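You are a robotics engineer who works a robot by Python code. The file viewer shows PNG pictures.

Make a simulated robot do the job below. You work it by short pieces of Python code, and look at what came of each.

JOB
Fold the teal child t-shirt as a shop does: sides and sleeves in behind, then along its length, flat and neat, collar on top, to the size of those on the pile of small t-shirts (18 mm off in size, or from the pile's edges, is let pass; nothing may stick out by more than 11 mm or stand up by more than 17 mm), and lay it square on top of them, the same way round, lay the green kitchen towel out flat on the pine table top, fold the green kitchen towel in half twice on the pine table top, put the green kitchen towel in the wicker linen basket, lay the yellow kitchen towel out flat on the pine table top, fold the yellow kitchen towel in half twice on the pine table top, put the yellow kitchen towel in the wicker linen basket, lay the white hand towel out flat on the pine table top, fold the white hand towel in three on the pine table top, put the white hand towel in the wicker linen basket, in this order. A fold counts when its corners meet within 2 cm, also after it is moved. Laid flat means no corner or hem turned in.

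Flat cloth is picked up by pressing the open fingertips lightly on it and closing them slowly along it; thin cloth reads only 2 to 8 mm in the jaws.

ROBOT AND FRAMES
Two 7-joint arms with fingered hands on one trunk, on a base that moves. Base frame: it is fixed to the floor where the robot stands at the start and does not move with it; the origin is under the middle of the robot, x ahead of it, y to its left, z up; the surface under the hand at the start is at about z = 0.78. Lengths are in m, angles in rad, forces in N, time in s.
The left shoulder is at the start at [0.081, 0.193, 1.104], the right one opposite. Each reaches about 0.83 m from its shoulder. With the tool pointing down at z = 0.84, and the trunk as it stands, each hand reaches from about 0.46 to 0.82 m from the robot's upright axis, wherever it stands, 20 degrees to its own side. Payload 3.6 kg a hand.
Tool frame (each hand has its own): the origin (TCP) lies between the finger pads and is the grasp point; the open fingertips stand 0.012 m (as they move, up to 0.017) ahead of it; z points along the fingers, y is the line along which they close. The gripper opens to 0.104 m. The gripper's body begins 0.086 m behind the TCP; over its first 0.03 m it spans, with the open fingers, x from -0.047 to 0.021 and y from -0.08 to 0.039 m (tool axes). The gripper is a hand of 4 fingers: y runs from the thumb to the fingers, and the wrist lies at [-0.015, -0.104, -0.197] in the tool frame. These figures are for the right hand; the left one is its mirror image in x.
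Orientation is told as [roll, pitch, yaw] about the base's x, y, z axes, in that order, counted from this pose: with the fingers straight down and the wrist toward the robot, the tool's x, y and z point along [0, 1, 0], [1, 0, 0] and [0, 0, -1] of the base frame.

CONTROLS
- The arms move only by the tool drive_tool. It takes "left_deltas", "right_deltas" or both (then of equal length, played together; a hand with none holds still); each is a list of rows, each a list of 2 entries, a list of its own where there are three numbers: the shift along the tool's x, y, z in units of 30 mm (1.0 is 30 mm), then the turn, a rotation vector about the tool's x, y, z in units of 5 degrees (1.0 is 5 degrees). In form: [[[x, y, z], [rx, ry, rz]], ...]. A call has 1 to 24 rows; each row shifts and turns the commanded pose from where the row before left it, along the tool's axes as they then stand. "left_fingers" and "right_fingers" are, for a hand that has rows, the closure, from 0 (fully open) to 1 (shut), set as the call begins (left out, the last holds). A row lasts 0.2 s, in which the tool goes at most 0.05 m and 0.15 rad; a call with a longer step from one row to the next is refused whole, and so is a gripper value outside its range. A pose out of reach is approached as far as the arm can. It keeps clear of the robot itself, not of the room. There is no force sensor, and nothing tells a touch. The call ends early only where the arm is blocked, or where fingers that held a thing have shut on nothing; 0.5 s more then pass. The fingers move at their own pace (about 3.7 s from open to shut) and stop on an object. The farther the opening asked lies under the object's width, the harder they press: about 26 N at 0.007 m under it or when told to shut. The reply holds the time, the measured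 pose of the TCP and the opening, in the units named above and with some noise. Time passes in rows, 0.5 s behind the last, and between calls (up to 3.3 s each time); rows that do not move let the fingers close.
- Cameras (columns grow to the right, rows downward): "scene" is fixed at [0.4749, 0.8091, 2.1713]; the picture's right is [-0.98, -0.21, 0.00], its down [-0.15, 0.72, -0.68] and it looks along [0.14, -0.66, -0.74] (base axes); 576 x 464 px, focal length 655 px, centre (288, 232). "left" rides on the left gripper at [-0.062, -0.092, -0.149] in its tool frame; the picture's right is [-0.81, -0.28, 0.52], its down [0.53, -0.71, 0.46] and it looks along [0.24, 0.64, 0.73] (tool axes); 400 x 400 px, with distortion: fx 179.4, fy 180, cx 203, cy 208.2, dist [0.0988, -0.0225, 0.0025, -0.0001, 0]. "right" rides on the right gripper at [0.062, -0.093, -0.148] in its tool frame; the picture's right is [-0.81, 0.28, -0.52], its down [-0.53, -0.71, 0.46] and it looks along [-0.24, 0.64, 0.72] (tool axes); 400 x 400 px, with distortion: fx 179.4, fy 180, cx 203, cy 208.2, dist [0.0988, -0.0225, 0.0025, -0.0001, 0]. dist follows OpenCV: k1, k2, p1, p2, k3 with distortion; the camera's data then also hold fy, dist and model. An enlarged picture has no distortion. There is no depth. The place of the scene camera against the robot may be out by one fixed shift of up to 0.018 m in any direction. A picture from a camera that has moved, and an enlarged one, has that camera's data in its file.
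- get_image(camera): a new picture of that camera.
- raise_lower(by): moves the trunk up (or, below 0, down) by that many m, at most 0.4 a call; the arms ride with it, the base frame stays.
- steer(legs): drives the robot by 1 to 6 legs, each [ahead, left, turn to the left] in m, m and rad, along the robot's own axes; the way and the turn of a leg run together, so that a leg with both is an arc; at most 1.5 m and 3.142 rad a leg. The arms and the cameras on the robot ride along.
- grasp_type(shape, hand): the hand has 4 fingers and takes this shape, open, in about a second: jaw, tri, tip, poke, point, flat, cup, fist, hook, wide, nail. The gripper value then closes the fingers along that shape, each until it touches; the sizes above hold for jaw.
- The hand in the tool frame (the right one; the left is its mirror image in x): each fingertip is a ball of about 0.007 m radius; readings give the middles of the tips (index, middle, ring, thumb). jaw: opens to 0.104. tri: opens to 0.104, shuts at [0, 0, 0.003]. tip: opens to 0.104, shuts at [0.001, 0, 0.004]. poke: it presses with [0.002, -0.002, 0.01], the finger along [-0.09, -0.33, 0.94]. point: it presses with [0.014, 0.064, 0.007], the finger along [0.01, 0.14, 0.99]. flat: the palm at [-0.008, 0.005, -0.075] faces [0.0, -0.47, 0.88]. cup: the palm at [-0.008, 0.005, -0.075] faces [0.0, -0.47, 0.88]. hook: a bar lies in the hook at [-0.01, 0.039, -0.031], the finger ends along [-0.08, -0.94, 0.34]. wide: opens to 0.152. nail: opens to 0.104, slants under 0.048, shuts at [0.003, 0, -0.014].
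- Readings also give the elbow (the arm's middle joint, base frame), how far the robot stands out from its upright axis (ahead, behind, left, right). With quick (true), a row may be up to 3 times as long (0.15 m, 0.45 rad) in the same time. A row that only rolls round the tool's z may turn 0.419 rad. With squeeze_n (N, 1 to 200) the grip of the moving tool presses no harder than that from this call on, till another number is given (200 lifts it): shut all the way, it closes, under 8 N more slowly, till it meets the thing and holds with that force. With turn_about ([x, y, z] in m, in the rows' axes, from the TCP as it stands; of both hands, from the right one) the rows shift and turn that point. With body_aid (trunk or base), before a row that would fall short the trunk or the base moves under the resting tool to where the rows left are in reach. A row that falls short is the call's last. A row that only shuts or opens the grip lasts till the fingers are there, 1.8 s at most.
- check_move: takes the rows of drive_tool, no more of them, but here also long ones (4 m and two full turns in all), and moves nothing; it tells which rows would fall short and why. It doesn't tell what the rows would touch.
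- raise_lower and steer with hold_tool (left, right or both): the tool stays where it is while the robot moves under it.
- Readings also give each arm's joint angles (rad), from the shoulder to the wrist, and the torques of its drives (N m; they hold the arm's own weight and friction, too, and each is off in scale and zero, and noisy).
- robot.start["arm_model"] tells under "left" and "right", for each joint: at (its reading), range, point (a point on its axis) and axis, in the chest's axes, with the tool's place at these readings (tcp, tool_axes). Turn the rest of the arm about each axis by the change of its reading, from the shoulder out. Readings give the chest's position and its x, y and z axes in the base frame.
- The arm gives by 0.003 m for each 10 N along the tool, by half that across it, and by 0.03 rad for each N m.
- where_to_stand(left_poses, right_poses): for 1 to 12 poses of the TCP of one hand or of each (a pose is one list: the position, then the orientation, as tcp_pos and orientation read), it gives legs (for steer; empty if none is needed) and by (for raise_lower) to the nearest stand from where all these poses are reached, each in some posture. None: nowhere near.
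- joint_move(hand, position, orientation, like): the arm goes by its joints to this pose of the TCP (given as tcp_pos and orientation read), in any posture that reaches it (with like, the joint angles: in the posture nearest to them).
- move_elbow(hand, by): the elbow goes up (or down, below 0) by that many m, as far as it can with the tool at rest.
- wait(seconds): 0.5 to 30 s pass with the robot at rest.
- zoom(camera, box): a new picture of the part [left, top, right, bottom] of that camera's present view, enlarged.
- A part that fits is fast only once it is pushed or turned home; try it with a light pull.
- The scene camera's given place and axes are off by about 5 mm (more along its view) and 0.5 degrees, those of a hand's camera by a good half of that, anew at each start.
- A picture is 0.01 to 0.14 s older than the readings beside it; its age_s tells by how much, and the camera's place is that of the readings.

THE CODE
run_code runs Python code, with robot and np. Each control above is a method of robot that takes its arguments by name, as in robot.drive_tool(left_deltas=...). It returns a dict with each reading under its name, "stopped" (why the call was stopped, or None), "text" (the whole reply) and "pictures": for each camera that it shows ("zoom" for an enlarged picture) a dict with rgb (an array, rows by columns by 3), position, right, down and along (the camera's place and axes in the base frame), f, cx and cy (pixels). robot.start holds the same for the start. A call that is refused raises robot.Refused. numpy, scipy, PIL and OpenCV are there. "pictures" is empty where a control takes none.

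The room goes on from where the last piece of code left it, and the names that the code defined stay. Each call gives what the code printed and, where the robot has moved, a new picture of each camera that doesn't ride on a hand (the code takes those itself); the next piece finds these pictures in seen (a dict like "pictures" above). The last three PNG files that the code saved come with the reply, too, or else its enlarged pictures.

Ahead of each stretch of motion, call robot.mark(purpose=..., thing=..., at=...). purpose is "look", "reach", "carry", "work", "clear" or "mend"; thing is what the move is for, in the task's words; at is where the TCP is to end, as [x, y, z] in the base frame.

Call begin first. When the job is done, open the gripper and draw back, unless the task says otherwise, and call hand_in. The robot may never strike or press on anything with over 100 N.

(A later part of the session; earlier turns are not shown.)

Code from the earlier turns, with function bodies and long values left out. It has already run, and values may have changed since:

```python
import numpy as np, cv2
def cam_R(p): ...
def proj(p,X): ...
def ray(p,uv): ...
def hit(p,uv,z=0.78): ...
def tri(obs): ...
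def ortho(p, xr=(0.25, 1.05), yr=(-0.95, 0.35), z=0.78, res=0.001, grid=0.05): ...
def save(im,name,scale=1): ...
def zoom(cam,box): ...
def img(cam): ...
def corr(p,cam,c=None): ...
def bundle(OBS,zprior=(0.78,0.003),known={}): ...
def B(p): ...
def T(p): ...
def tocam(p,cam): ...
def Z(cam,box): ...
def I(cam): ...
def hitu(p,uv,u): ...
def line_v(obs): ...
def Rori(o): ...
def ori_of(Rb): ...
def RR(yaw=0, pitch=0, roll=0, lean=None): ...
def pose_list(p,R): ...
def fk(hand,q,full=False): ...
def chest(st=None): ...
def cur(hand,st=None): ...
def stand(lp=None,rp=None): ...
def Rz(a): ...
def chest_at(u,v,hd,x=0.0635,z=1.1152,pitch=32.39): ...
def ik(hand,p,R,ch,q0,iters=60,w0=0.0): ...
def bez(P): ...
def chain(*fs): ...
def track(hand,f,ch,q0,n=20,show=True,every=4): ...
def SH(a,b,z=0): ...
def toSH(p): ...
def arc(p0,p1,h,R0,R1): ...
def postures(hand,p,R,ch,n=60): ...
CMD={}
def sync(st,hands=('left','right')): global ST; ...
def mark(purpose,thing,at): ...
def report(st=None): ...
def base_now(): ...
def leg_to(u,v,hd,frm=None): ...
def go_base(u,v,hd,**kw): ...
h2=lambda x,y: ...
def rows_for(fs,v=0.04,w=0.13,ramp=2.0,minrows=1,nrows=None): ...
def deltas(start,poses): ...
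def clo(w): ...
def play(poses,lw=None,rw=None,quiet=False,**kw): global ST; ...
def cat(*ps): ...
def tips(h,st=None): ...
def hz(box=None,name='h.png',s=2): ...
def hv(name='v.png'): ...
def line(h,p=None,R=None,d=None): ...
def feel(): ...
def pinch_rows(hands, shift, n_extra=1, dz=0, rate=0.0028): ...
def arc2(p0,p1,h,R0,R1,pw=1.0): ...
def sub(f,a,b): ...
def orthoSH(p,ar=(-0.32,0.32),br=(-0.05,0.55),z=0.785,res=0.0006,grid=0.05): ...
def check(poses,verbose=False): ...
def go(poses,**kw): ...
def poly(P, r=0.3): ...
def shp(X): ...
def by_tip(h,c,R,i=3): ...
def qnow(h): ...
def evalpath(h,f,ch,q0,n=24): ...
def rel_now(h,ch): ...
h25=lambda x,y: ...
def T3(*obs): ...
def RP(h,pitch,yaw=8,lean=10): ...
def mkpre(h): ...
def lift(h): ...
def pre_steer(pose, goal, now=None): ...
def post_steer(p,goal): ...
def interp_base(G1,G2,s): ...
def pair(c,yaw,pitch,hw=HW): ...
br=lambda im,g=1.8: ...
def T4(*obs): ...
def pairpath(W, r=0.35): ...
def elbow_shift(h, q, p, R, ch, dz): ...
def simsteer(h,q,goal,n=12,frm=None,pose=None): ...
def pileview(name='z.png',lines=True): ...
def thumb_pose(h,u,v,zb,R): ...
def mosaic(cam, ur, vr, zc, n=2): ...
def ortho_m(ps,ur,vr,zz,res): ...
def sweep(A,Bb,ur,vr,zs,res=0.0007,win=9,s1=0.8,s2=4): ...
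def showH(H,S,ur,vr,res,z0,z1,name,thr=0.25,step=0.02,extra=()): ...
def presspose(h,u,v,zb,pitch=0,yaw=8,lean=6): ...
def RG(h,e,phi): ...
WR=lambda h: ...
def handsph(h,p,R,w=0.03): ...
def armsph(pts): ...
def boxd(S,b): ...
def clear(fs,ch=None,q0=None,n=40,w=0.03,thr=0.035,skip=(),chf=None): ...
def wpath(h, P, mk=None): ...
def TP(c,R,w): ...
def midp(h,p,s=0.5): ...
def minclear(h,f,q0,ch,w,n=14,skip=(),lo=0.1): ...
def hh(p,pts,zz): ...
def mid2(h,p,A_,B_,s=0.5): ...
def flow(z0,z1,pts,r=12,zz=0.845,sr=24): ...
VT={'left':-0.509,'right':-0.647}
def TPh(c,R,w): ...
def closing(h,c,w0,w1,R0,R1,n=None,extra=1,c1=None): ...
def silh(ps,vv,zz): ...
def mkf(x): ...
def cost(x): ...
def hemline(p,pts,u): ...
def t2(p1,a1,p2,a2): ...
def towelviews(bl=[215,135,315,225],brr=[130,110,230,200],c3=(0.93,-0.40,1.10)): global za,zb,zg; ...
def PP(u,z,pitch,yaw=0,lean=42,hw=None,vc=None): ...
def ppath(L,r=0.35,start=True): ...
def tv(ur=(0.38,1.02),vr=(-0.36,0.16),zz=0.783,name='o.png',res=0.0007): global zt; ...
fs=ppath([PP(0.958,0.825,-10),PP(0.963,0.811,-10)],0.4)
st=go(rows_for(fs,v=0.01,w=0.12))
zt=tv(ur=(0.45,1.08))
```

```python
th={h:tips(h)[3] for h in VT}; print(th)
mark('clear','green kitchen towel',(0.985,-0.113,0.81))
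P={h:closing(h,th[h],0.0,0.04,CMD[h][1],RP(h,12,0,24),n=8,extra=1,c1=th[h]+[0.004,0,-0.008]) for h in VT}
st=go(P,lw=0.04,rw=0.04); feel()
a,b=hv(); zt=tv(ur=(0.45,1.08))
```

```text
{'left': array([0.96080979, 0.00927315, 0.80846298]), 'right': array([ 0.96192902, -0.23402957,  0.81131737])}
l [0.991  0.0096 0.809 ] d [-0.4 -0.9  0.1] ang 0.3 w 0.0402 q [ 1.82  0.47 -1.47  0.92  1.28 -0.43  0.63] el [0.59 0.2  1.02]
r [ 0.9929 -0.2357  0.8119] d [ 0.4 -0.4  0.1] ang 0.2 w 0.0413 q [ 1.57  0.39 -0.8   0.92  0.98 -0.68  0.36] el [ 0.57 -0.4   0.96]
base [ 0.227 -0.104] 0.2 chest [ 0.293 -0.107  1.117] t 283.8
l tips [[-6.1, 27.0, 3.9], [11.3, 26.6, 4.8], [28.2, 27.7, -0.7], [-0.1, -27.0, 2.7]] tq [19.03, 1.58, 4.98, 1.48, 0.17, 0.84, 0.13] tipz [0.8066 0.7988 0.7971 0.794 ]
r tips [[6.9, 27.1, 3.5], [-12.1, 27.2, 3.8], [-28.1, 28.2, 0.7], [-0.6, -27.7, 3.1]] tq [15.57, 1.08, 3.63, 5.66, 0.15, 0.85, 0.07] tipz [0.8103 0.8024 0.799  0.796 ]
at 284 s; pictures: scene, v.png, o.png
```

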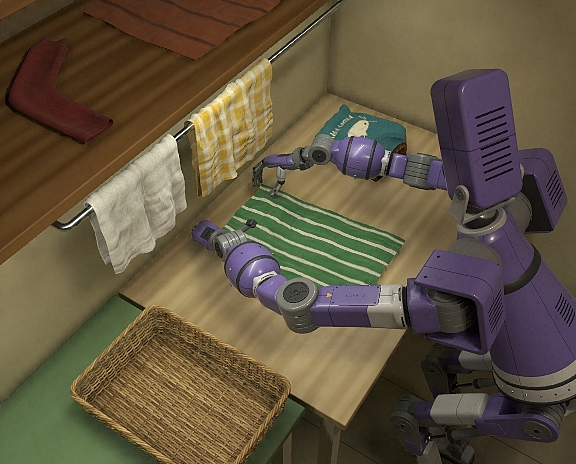

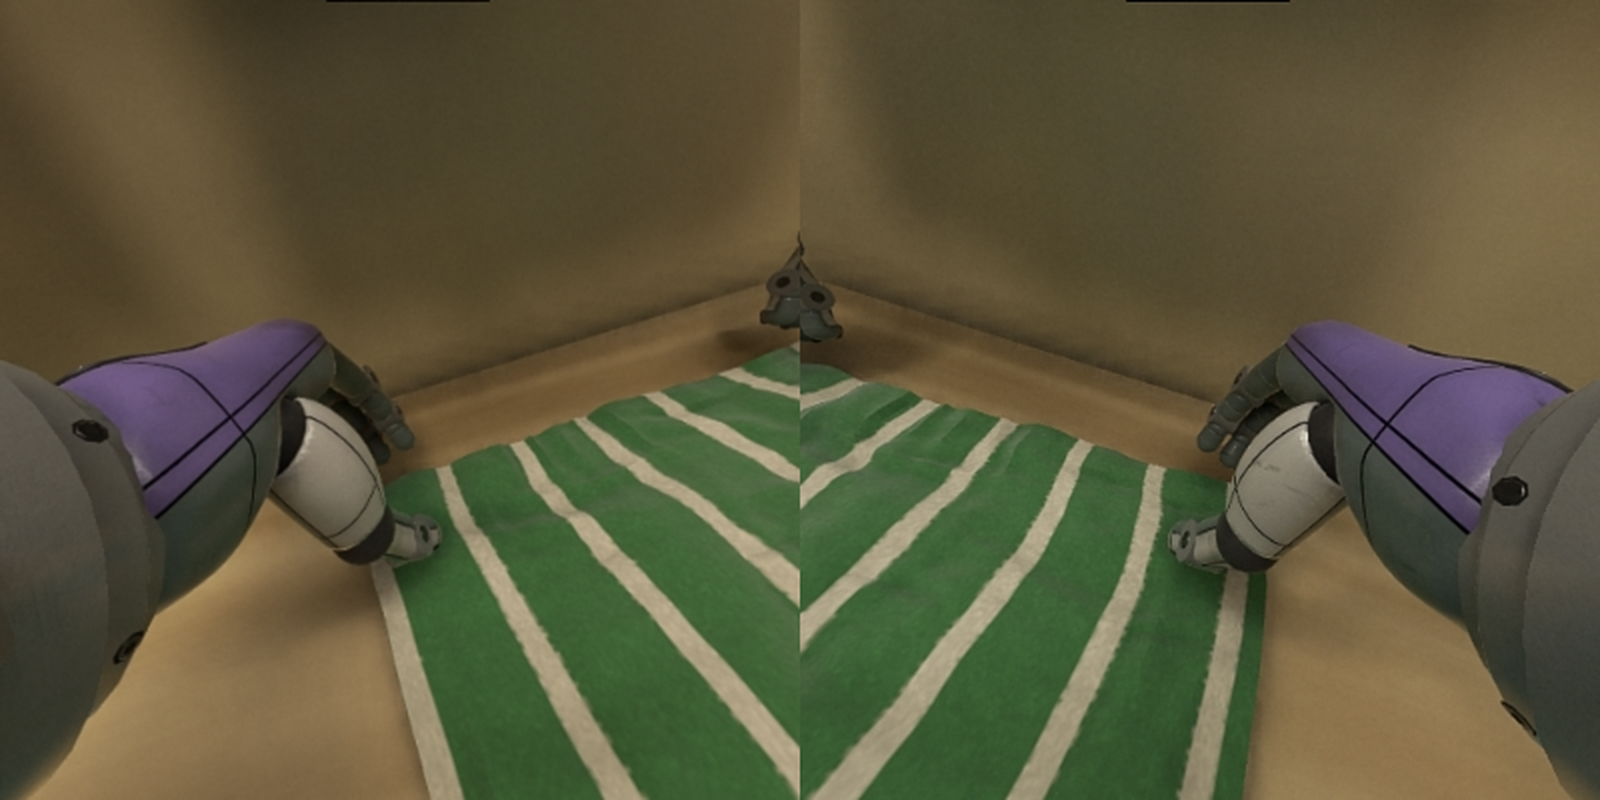

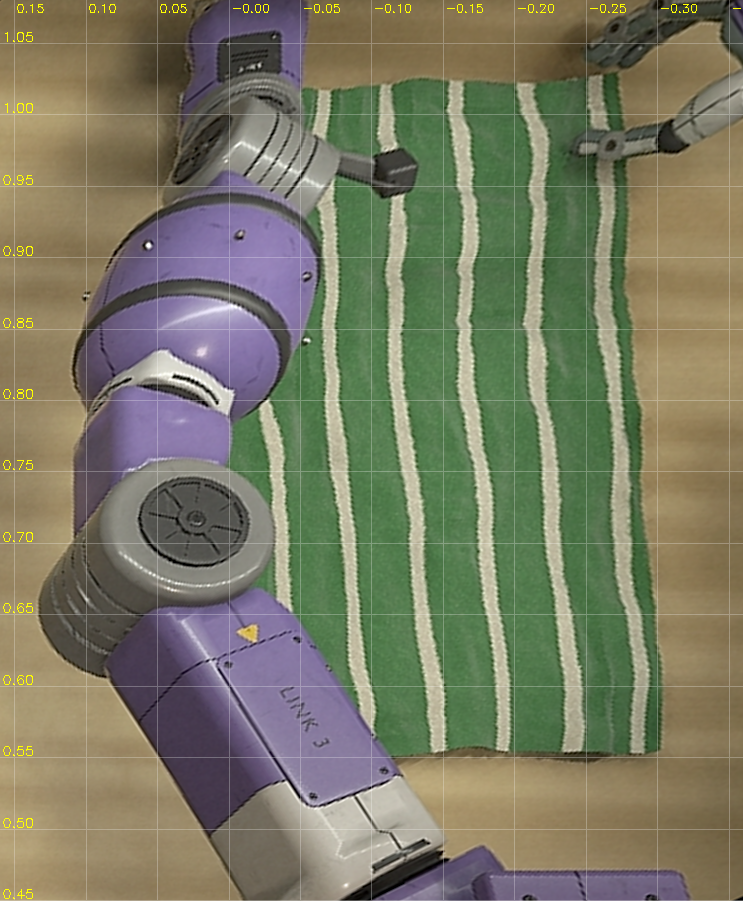

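```python
fs=ppath([PP(0.985,0.855,14,lean=14,hw=0.127),PP(0.965,0.875,14,lean=6,hw=0.13)],0.5)
q1=clear(fs,w=0.04,thr=0.04,skip=('green',))
st=go(rows_for(fs,v=0.02,w=0.12))
a,b=hv(); zt=tv(ur=(0.45,1.08))
oa=ortho(a,(0.85,1.08),(-0.33,0.11),0.783,0.0006,0.02); ob=ortho(b,(0.85,1.08),(-0.33,0.11),0.783,0.0006,0.02); save(br(np.vstack([oa,ob]),1.4),'h.png',1.3)
```

```text
left err 0.0 margin 0.61 (0.0, 4) q [ 1.99  0.55 -1.54  1.3   0.78 -0.83  1.07] el [0.59 0.23 1.07] | table 0.013@0.00#3, yellow 0.034@1.00#11
right err 0.0 margin 0.62 (0.0, 4) q [ 1.63  0.48 -0.9   1.32  0.56 -1.04  0.71] el [ 0.57 -0.42  0.98] | table 0.015@0.00#3
  arms apart 0.112@1.00 #12 #12
l [0.964  0.0171 0.8753] d [-1.   0.1  0.3] ang 0.2 w 0.0402 q [ 1.99  0.56 -1.56  1.31  0.77 -0.83  1.09] el [0.59 0.23 1.07]
r [ 0.9653 -0.2435  0.8752] d [ 0.3 -0.5  0.2] ang 0.1 w 0.0413 q [ 1.64  0.48 -0.92  1.31  0.57 -1.04  0.72] el [ 0.57 -0.42  0.98]
base [ 0.227 -0.104] 0.2 chest [ 0.293 -0.106  1.117] t 285.5
at 285 s; pictures: scene, v.png, o.png, h.png
```

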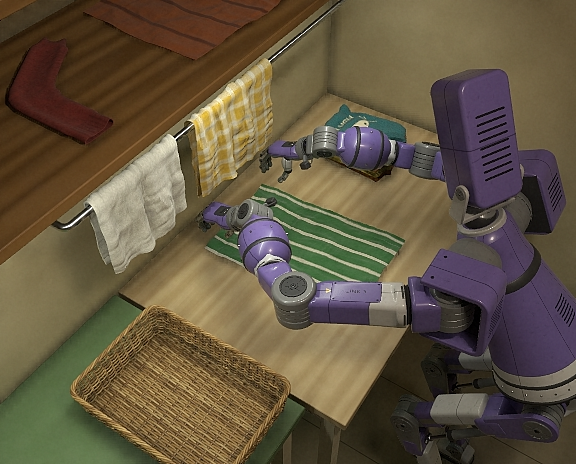

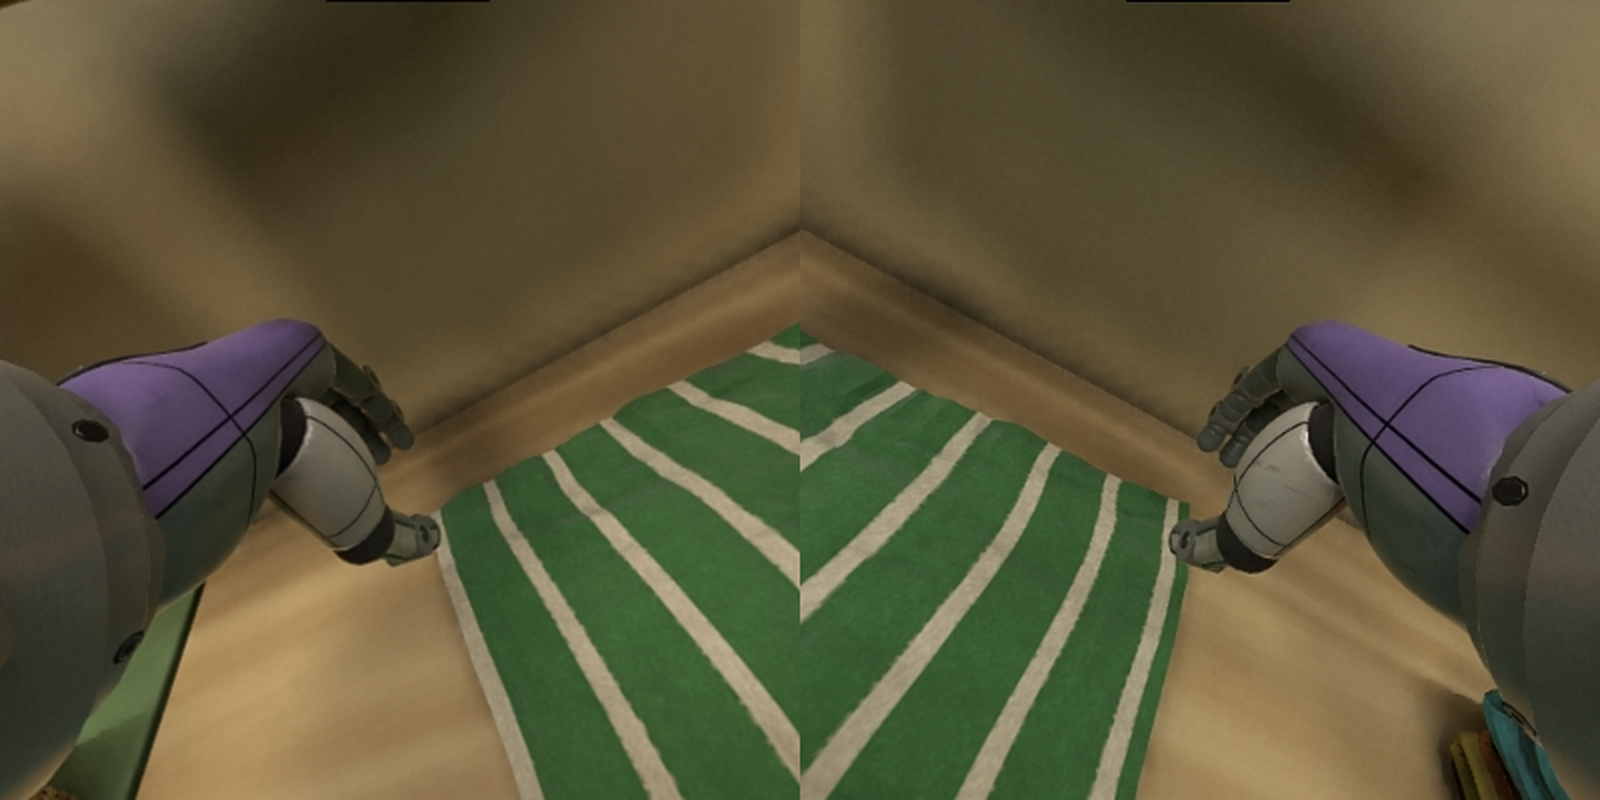

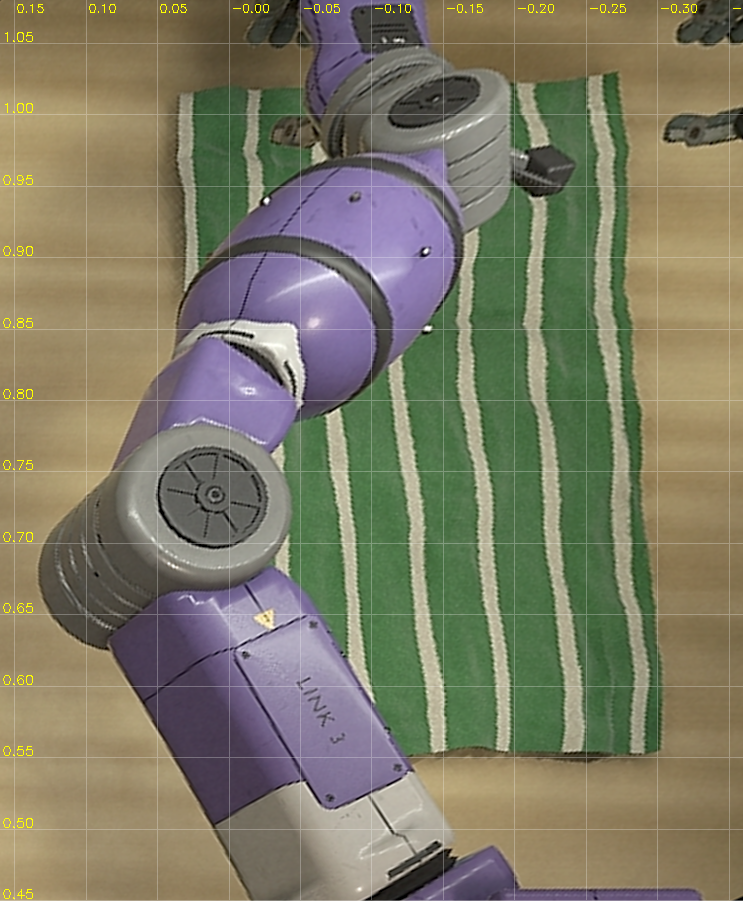

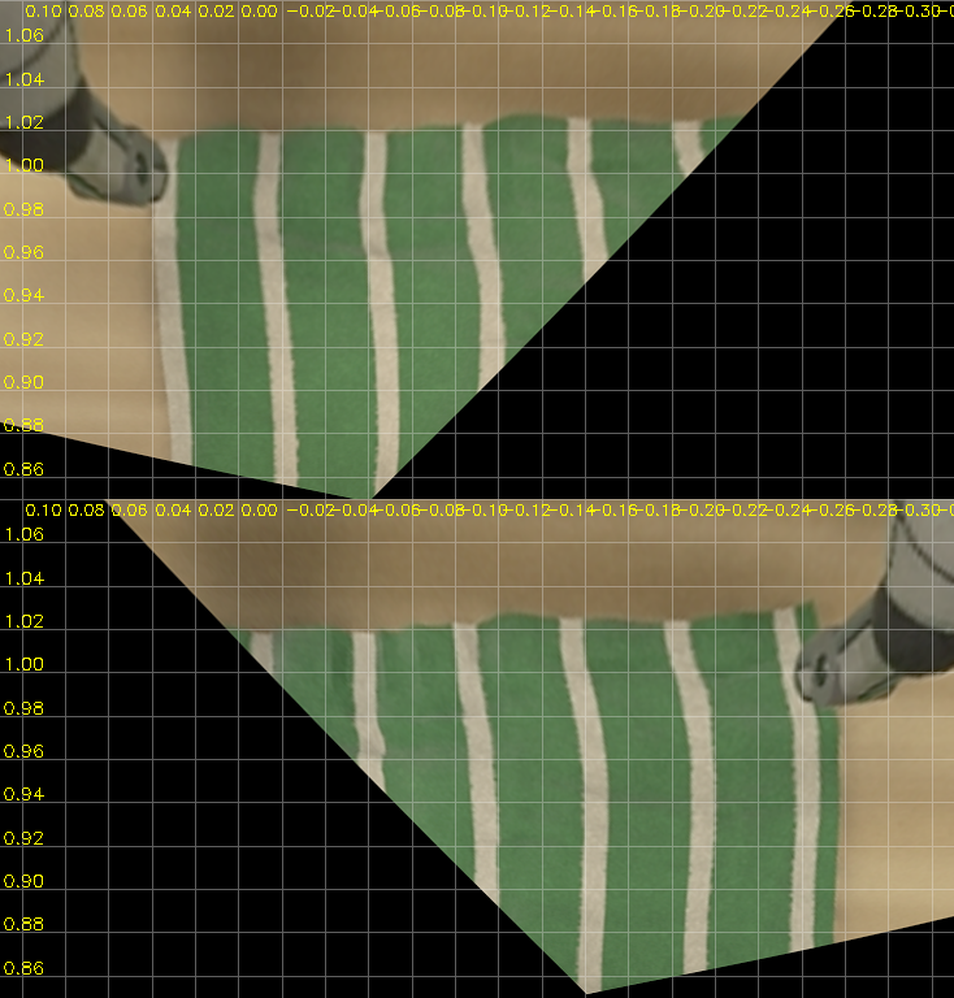

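```python
def edge_pose(h,e,n_deg,inner='thumb',w=0.04,din=0.040,zt_=0.781,lay=0.001,press=0.0015,lean=4):
    # e: point on the edge; n_deg: direction of tool y (table frame); inner tip stands din inside the edge
    s=1 if h=='right' else -1; t=w/2+0.0075
    best=None
    for pt in np.arange(-8,8.1,0.25):
        R=Rz(n_deg)@RP(h,pt,0,lean); tp=np.array([[s*0.006,t,0.004],[-s*0.011,t,0.0042],[-s*0.028,t,0.0003],[0,-t,0.003]])@R.T
        zf=tp[:2,2].min(); zth=tp[3,2]
        err=abs((zth-zf)-(lay if inner=='thumb' else -lay))
        if best is None or err<best[0]: best=(err,R,zf,zth)
    _,R,zf,zth=best; n=Rz(n_deg)@np.array([1.,0,0])
    p=np.array([e[0],e[1],0])+n*((t-din) if inner=='thumb' else (din-t)); p[2]=zt_+0.007-(zf if inner=='thumb' else zth)-press
    return p,R
E={'left':edge_pose('left',(1.018,0.016),3),'right':edge_pose('right',(1.028,-0.245),3)}
for h in E: print(E[h][0].round(4),np.degrees(np.arctan2(E[h][1][0,2],-E[h][1][2,2])))
mark('reach','green kitchen towel',(1.01,-0.115,0.791))
st=go_base(0.275,-0.105,0)
fs={h:poly([CMD[h],(E[h][0]+[0,0,0.022],E[h][1]),E[h]],0.4) for h in E}
q1=clear(fs,w=0.04,thr=0.03,skip=('green','table'))
P=rows_for(fs,v=0.015,w=0.1); print(check(P))
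```

```text
[1.0055 0.0153 0.791 ] 1.208268339297957
[ 1.0155 -0.2457  0.791 ] 0.788964541501232
l [1.0128 0.0126 0.874 ] d [0. 0. 0.] ang 0.0 w 0.0402 q [ 1.99  0.55 -1.56  1.31  0.78 -0.83  1.08] el [0.63 0.22 1.07]
r [ 1.0129 -0.2475  0.8742] d [0. 0. 0.] ang 0.0 w 0.0413 q [ 1.64  0.48 -0.92  1.31  0.57 -1.03  0.72] el [ 0.62 -0.43  0.98]
base [ 0.275 -0.105] -0.2 chest [ 0.342 -0.108  1.117] t 286.7
left err 0.0 margin 0.71 (1.0, 4) q [ 1.92  0.4  -1.59  1.01  0.99 -0.86  0.91] el [0.65 0.18 1.04] | yellow -0.001@0.33#13
right err 0.0 margin 0.61 (1.0, 4) q [ 1.67  0.33 -0.96  0.91  0.75 -0.99  0.46] el [ 0.64 -0.38  0.99] | 
  arms apart 0.102@0.68 #12 #12
True
at 287 s; pictures: scene
```

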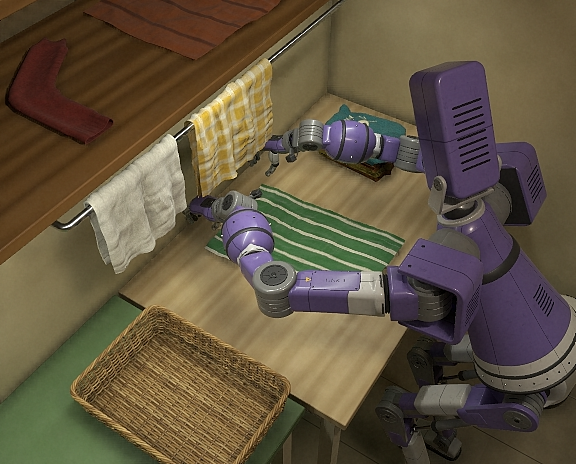

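```python
fs={h:poly([CMD[h],(E[h][0]+[-0.001,0,0.018],Rz(3)@RP(h,10,0,4)),E[h]],0.4) for h in E}
q1=clear(fs,w=0.04,thr=0.03,skip=('green','table'))
st=go(rows_for(fs,v=0.015,w=0.06)); feel()
za,zb=hz([150,180,270,300])
```

```text
left err 0.0 margin 0.71 (1.0, 4) q [ 1.92  0.4  -1.58  1.01  0.98 -0.86  0.91] el [0.65 0.18 1.04] | yellow 0.006@0.00#13
right err 0.0 margin 0.61 (1.0, 4) q [ 1.68  0.33 -0.97  0.91  0.75 -0.99  0.46] el [ 0.64 -0.38  0.99] | 
  arms apart 0.102@0.68 #12 #12
l [1.0048 0.0154 0.793 ] d [-0.7  0.1  2. ] ang 0.2 w 0.0402 q [ 1.92  0.4  -1.58  1.01  0.98 -0.86  0.91] el [0.65 0.18 1.04]
r [ 1.0153 -0.2455  0.7925] d [-0.3  0.1  1.5] ang 0.1 w 0.0417 q [ 1.67  0.32 -0.95  0.91  0.74 -0.99  0.45] el [ 0.64 -0.38  0.99]
base [ 0.275 -0.105] -0.2 chest [ 0.34  -0.108  1.117] t 289.3
l tips [[-6.1, 27.0, 3.9], [11.3, 26.6, 4.8], [28.2, 27.7, -0.7], [0.1, -27.5, 3.2]] tq [17.58, -0.01, 4.55, 0.66, -0.05, 0.39, 0.09] tipz [0.7831 0.781  0.7853 0.7822]
r tips [[6.9, 27.1, 3.5], [-12.1, 27.2, 3.8], [-28.1, 28.2, 0.7], [-0.6, -27.7, 3.1]] tq [14.31, 0.42, 3.15, 3.92, -0.14, 0.35, 0.01] tipz [0.783  0.7814 0.7834 0.7818]
at 289 s; pictures: scene, h.png
```

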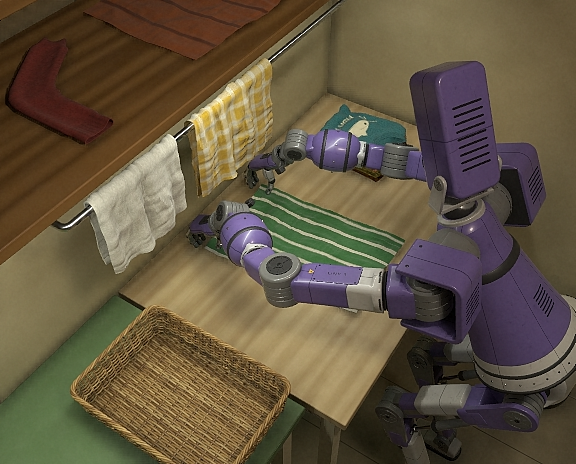

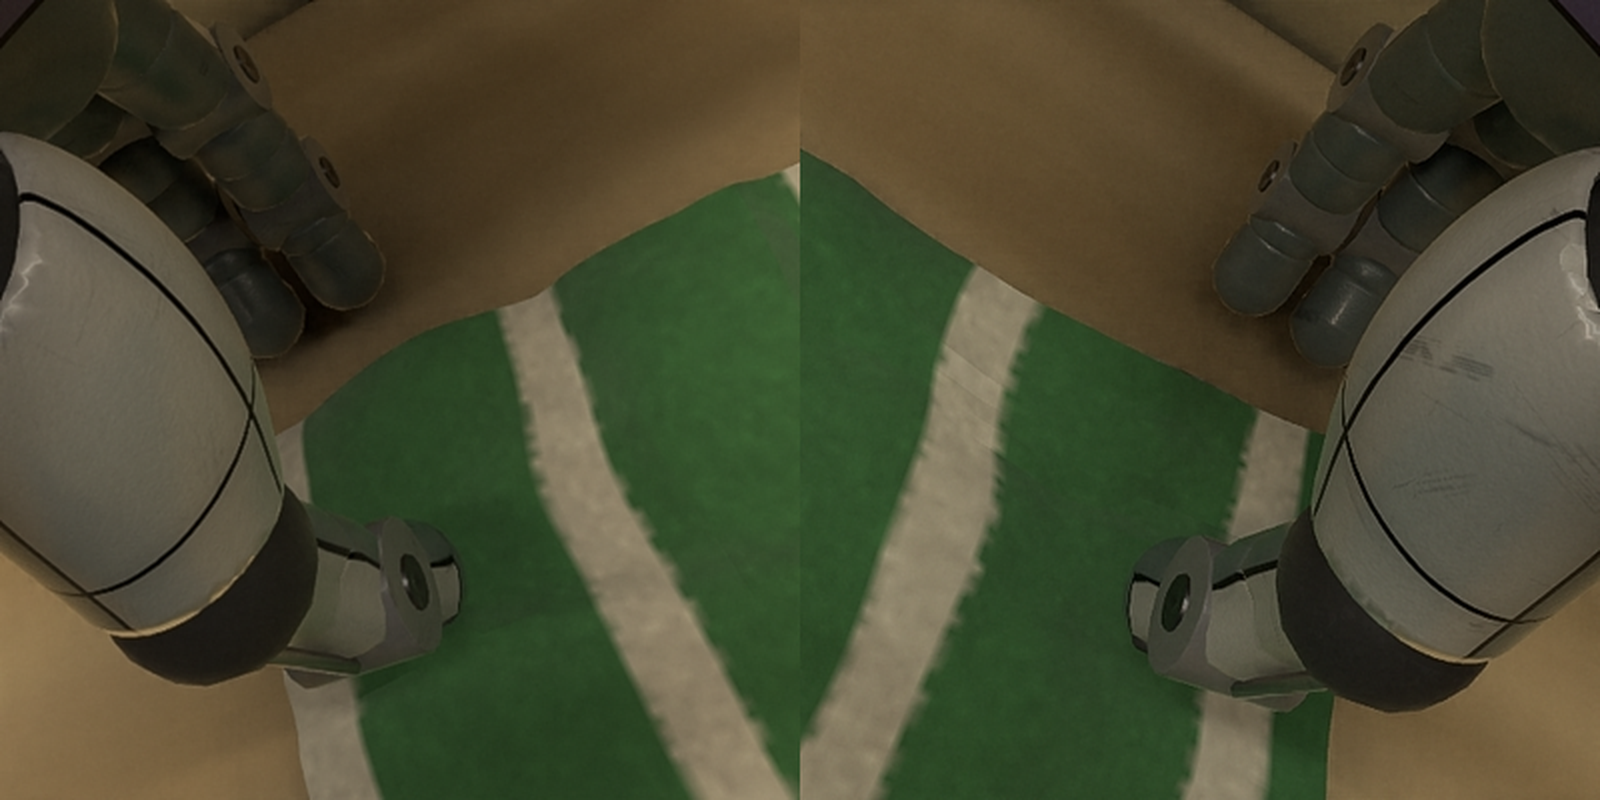

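```python
mark('work','green kitchen towel',(0.79,-0.13,1.0))
P=pinch_rows(['left','right'],{'left':-0.018,'right':-0.018},n_extra=2)
st=go(P,lw=0.0,rw=0.0); feel()
za,zb=hz([150,180,270,300],name='h0.png')
fs={h:line(h,d=(-0.028,-0.0015,0.026),R=Rz(3)@RP(h,14,0,4)) for h in E}
q1=clear(fs,w=0.0,thr=0.03,skip=('green','table'))
st=go(rows_for(fs,v=0.012,w=0.08))
za,zb=hz([140,170,290,320])
zt=tv(ur=(0.45,1.08))
```

```text
l [0.9863 0.0138 0.7933] d [-1.2 -0.6  2.3] ang 0.3 w 0.0 q [ 1.92  0.46 -1.59  1.15  0.92 -0.9   1.  ] el [0.64 0.2  1.04]
r [ 0.9965 -0.2467  0.7918] d [-1.  -0.1  0.8] ang 0.2 w 0.0 q [ 1.62  0.39 -0.95  1.06  0.71 -1.04  0.52] el [ 0.63 -0.4   0.98]
base [ 0.275 -0.105] -0.2 chest [ 0.34  -0.108  1.117] t 291.6
l tips [[-6.7, 1.6, 4.1], [9.4, 2.0, 4.1], [27.7, -0.2, 1.2], [0.8, -6.7, 2.6]] tq [16.71, 1.35, 4.3, 0.48, 0.02, 0.11, 0.04] tipz [0.7827 0.7816 0.7831 0.7835]
r tips [[6.8, 3.3, 4.1], [-10.9, -3.6, 2.4], [-28.4, 0.2, 0.1], [-1.5, -1.9, 1.8]] tq [13.73, 1.5, 3.34, 4.19, -0.16, 0.4, 0.11] tipz [0.7812 0.7816 0.7828 0.7829]
left err 0.0 margin 0.83 (0.0, 4) q [ 1.88  0.62 -1.59  1.54  0.51 -0.95  1.36] el [0.62 0.24 1.04] | 
right err 0.0 margin 0.75 (0.0, 4) q [ 1.47  0.56 -0.92  1.48  0.48 -0.99  0.77] el [ 0.59 -0.45  0.95] | 
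  arms apart 0.102@0.00 #12 #12
l [0.9589 0.0132 0.8175] d [-0.7  0.3  0.5] ang 0.1 w 0.0 q [ 1.9   0.63 -1.61  1.54  0.52 -0.95  1.37] el [0.62 0.25 1.04]
r [ 0.9694 -0.2484  0.817 ] d [-0.2 -0.3  0. ] ang 0.3 w 0.0 q [ 1.48  0.57 -0.95  1.49  0.47 -0.99  0.79] el [ 0.59 -0.45  0.95]
base [ 0.275 -0.105] -0.2 chest [ 0.341 -0.108  1.116] t 293.5
at 294 s; pictures: scene, h0.png, h.png, o.png
```

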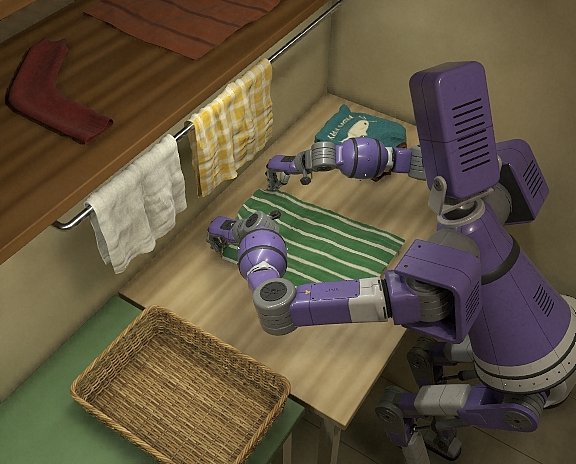

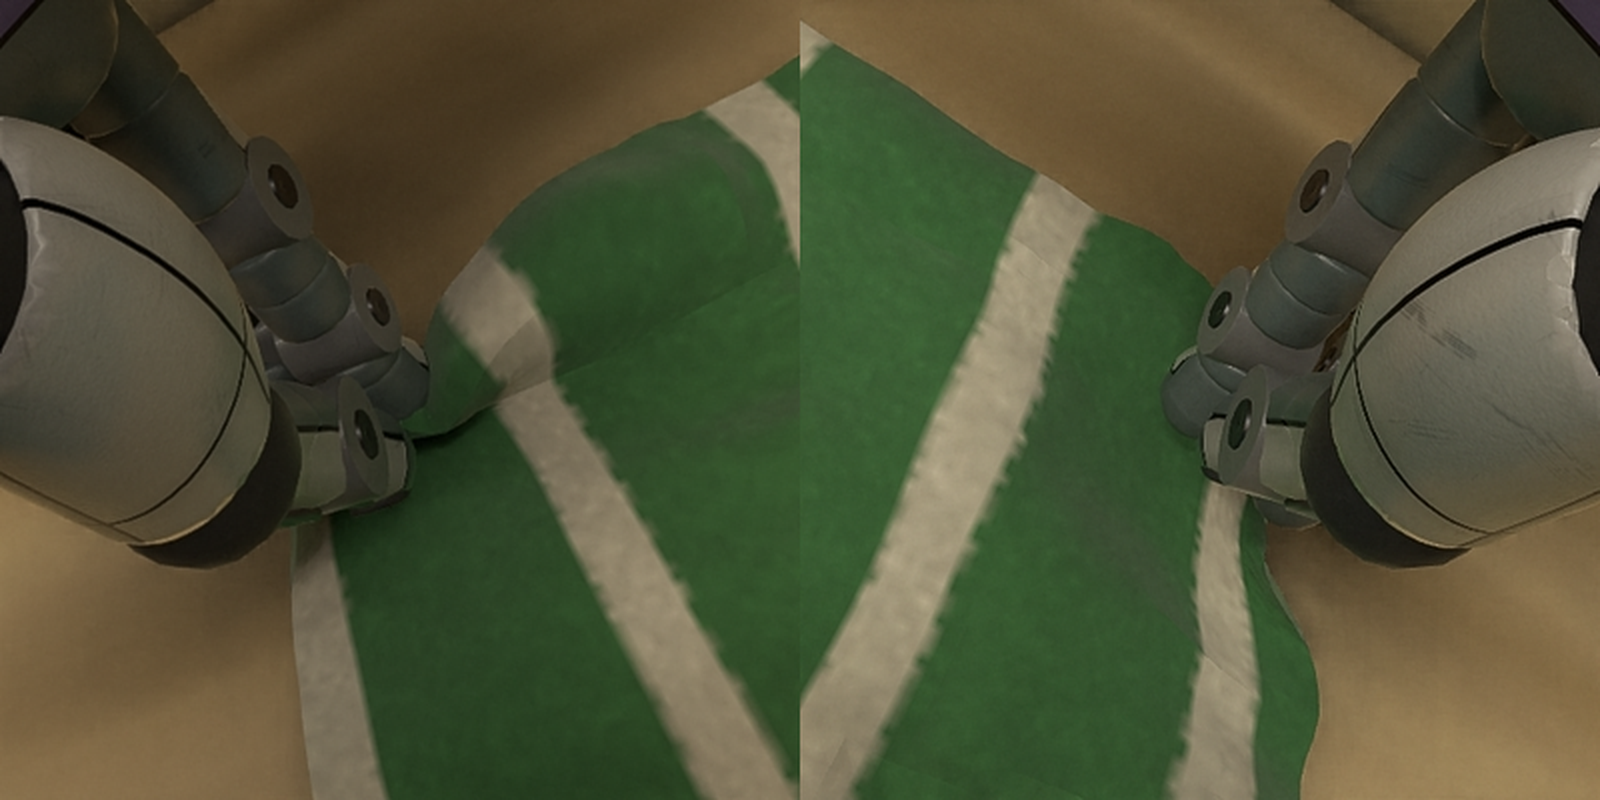

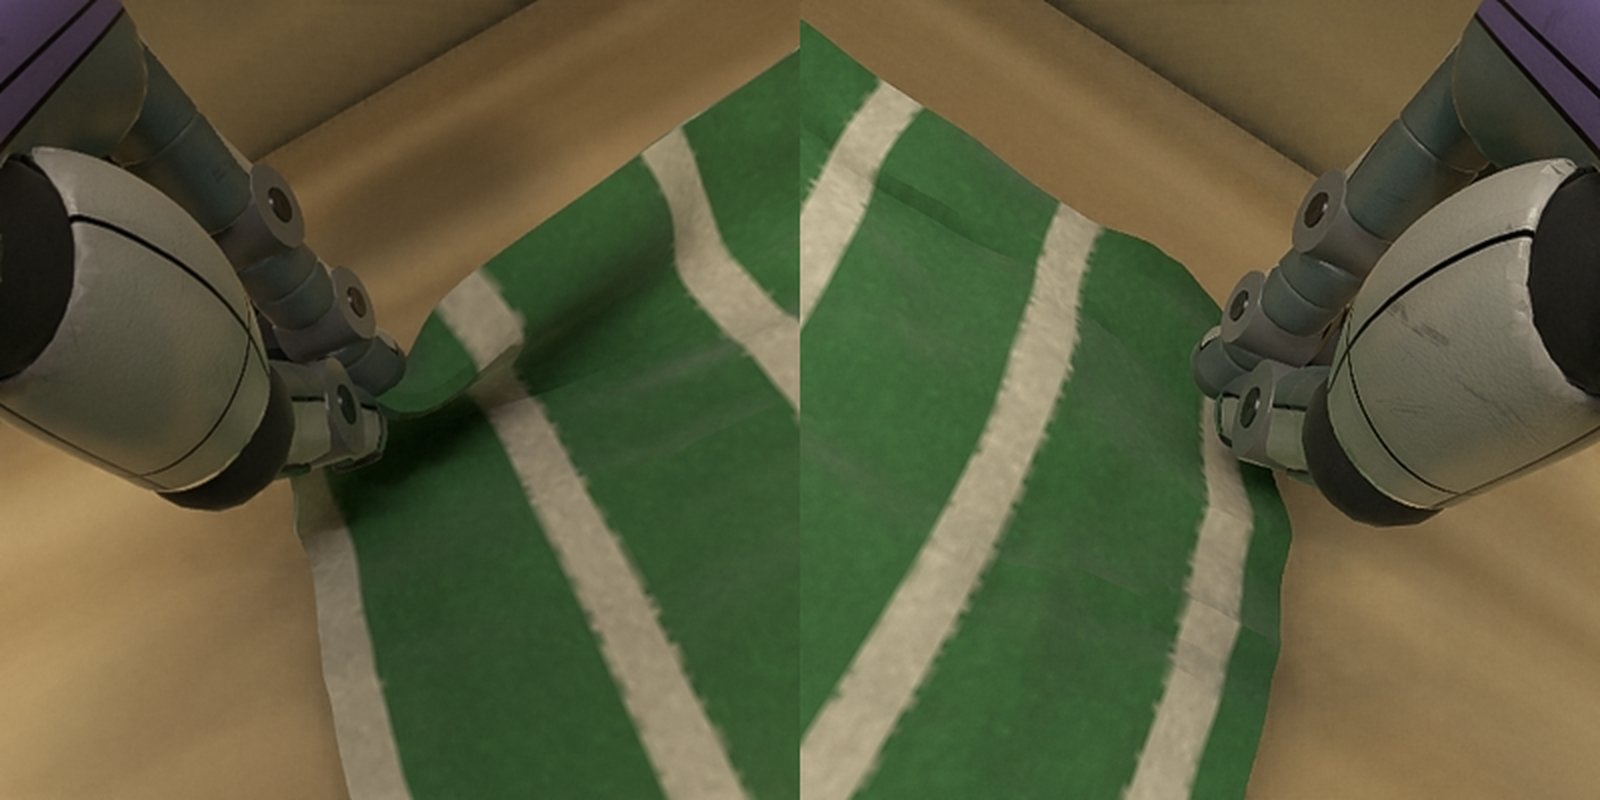

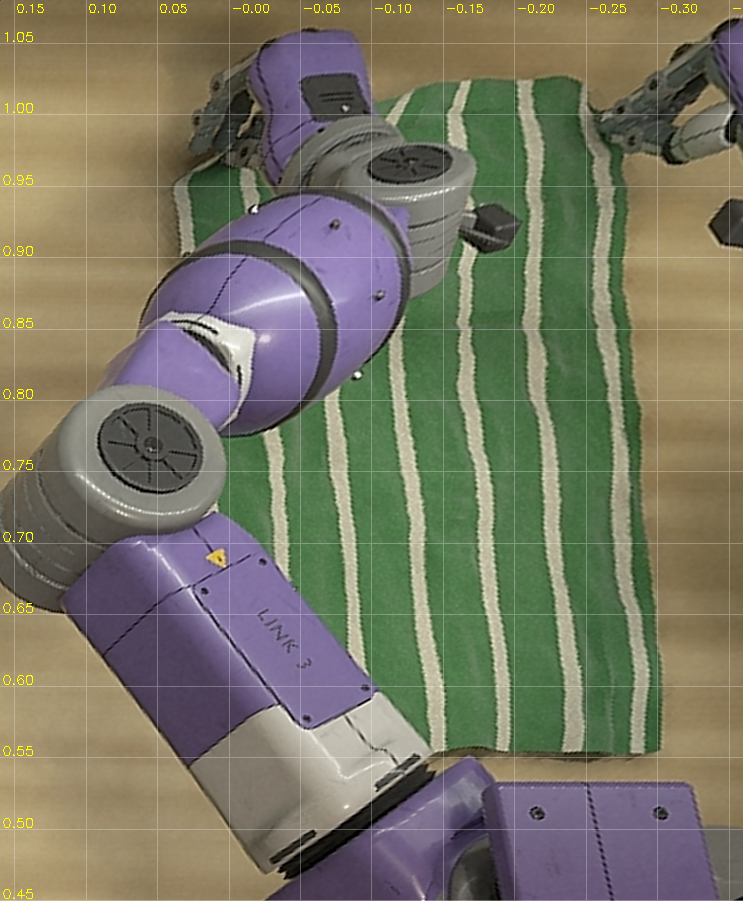

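```python
import inspect
report(); feel()
hv()
tv((0.45,1.12),(-0.45,0.2),0.785)
```

```text
l [0.9589 0.0132 0.8175] d [-0.7  0.3  0.5] ang 0.1 w 0.0 q [ 1.9   0.63 -1.61  1.54  0.52 -0.95  1.37] el [0.62 0.25 1.04]
r [ 0.9694 -0.2484  0.817 ] d [-0.2 -0.3  0. ] ang 0.3 w 0.0 q [ 1.48  0.57 -0.95  1.49  0.47 -0.99  0.79] el [ 0.59 -0.45  0.95]
base [ 0.275 -0.105] -0.2 chest [ 0.341 -0.108  1.116] t 293.5
l tips [[-6.7, 1.6, 4.1], [10.4, 2.0, 4.1], [27.7, -0.2, 1.2], [2.2, -6.6, 2.8]] tq [17.37, 0.44, 6.79, 0.97, -0.3, 0.34, 0.06] tipz [0.8074 0.8063 0.8074 0.806 ]
r tips [[7.1, 5.3, 4.7], [-11.1, -0.8, 2.1], [-27.9, 2.8, -0.2], [-0.6, -2.4, 1.5]] tq [13.36, 2.37, 4.91, 5.05, -0.3, 0.56, 0.09] tipz [0.8072 0.8071 0.8091 0.8079]
at 294 s; pictures: v.png, o.png
```

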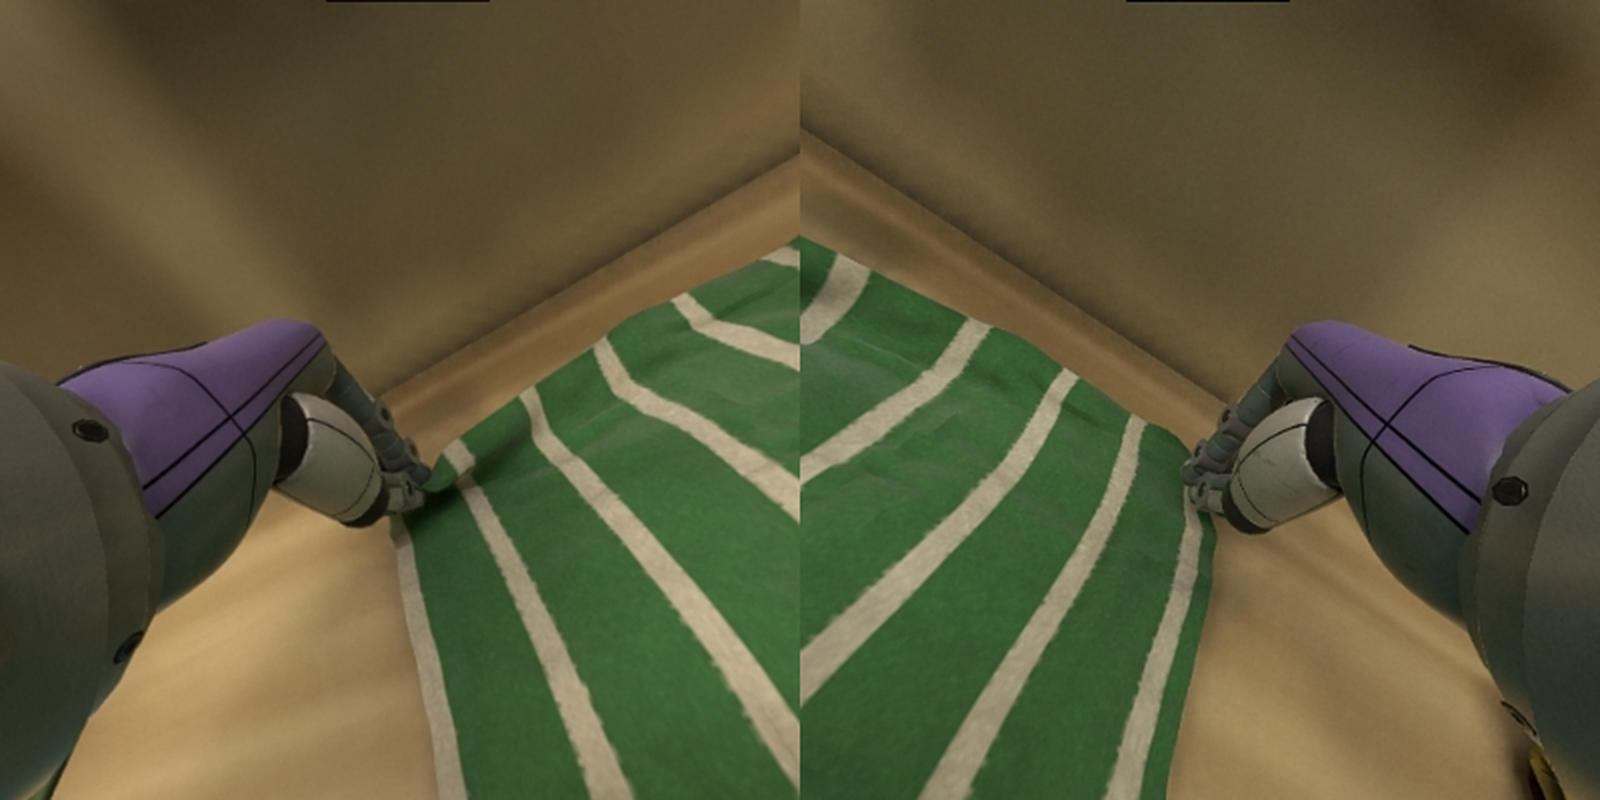

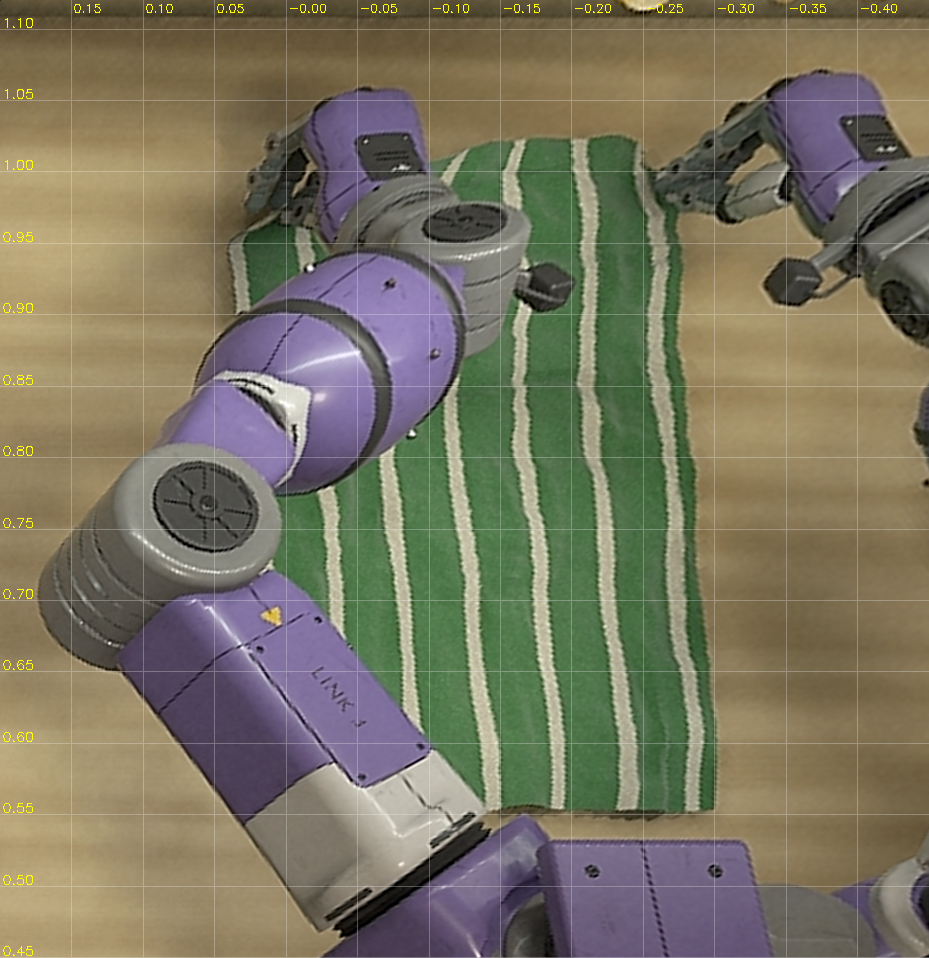

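```python
s=I('scene')
uv=proj(s,[CMD['right'][0],CMD['left'][0]]); print(uv)
a=Z('scene',[int(uv[0,0]-35),int(uv[0,1]-35),int(uv[0,0]+35),int(uv[0,1]+35)])
b=Z('scene',[int(uv[1,0]-35),int(uv[1,1]-35),int(uv[1,0]+35),int(uv[1,1]+35)])
print(a['rgb'].shape)
save(br(np.hstack([a['rgb'],b['rgb']]),1.4),'z.png',1.6)
a,b=hz([170,190,270,290],s=2)
save(br(np.hstack([a['rgb'],b['rgb']]),1.5),'h.png',2)
```

```text
[[273.68575698 187.38606719]
 [223.82063843 243.17507197]]
(464, 576, 3)
at 294 s; pictures: z.png, h.png
```

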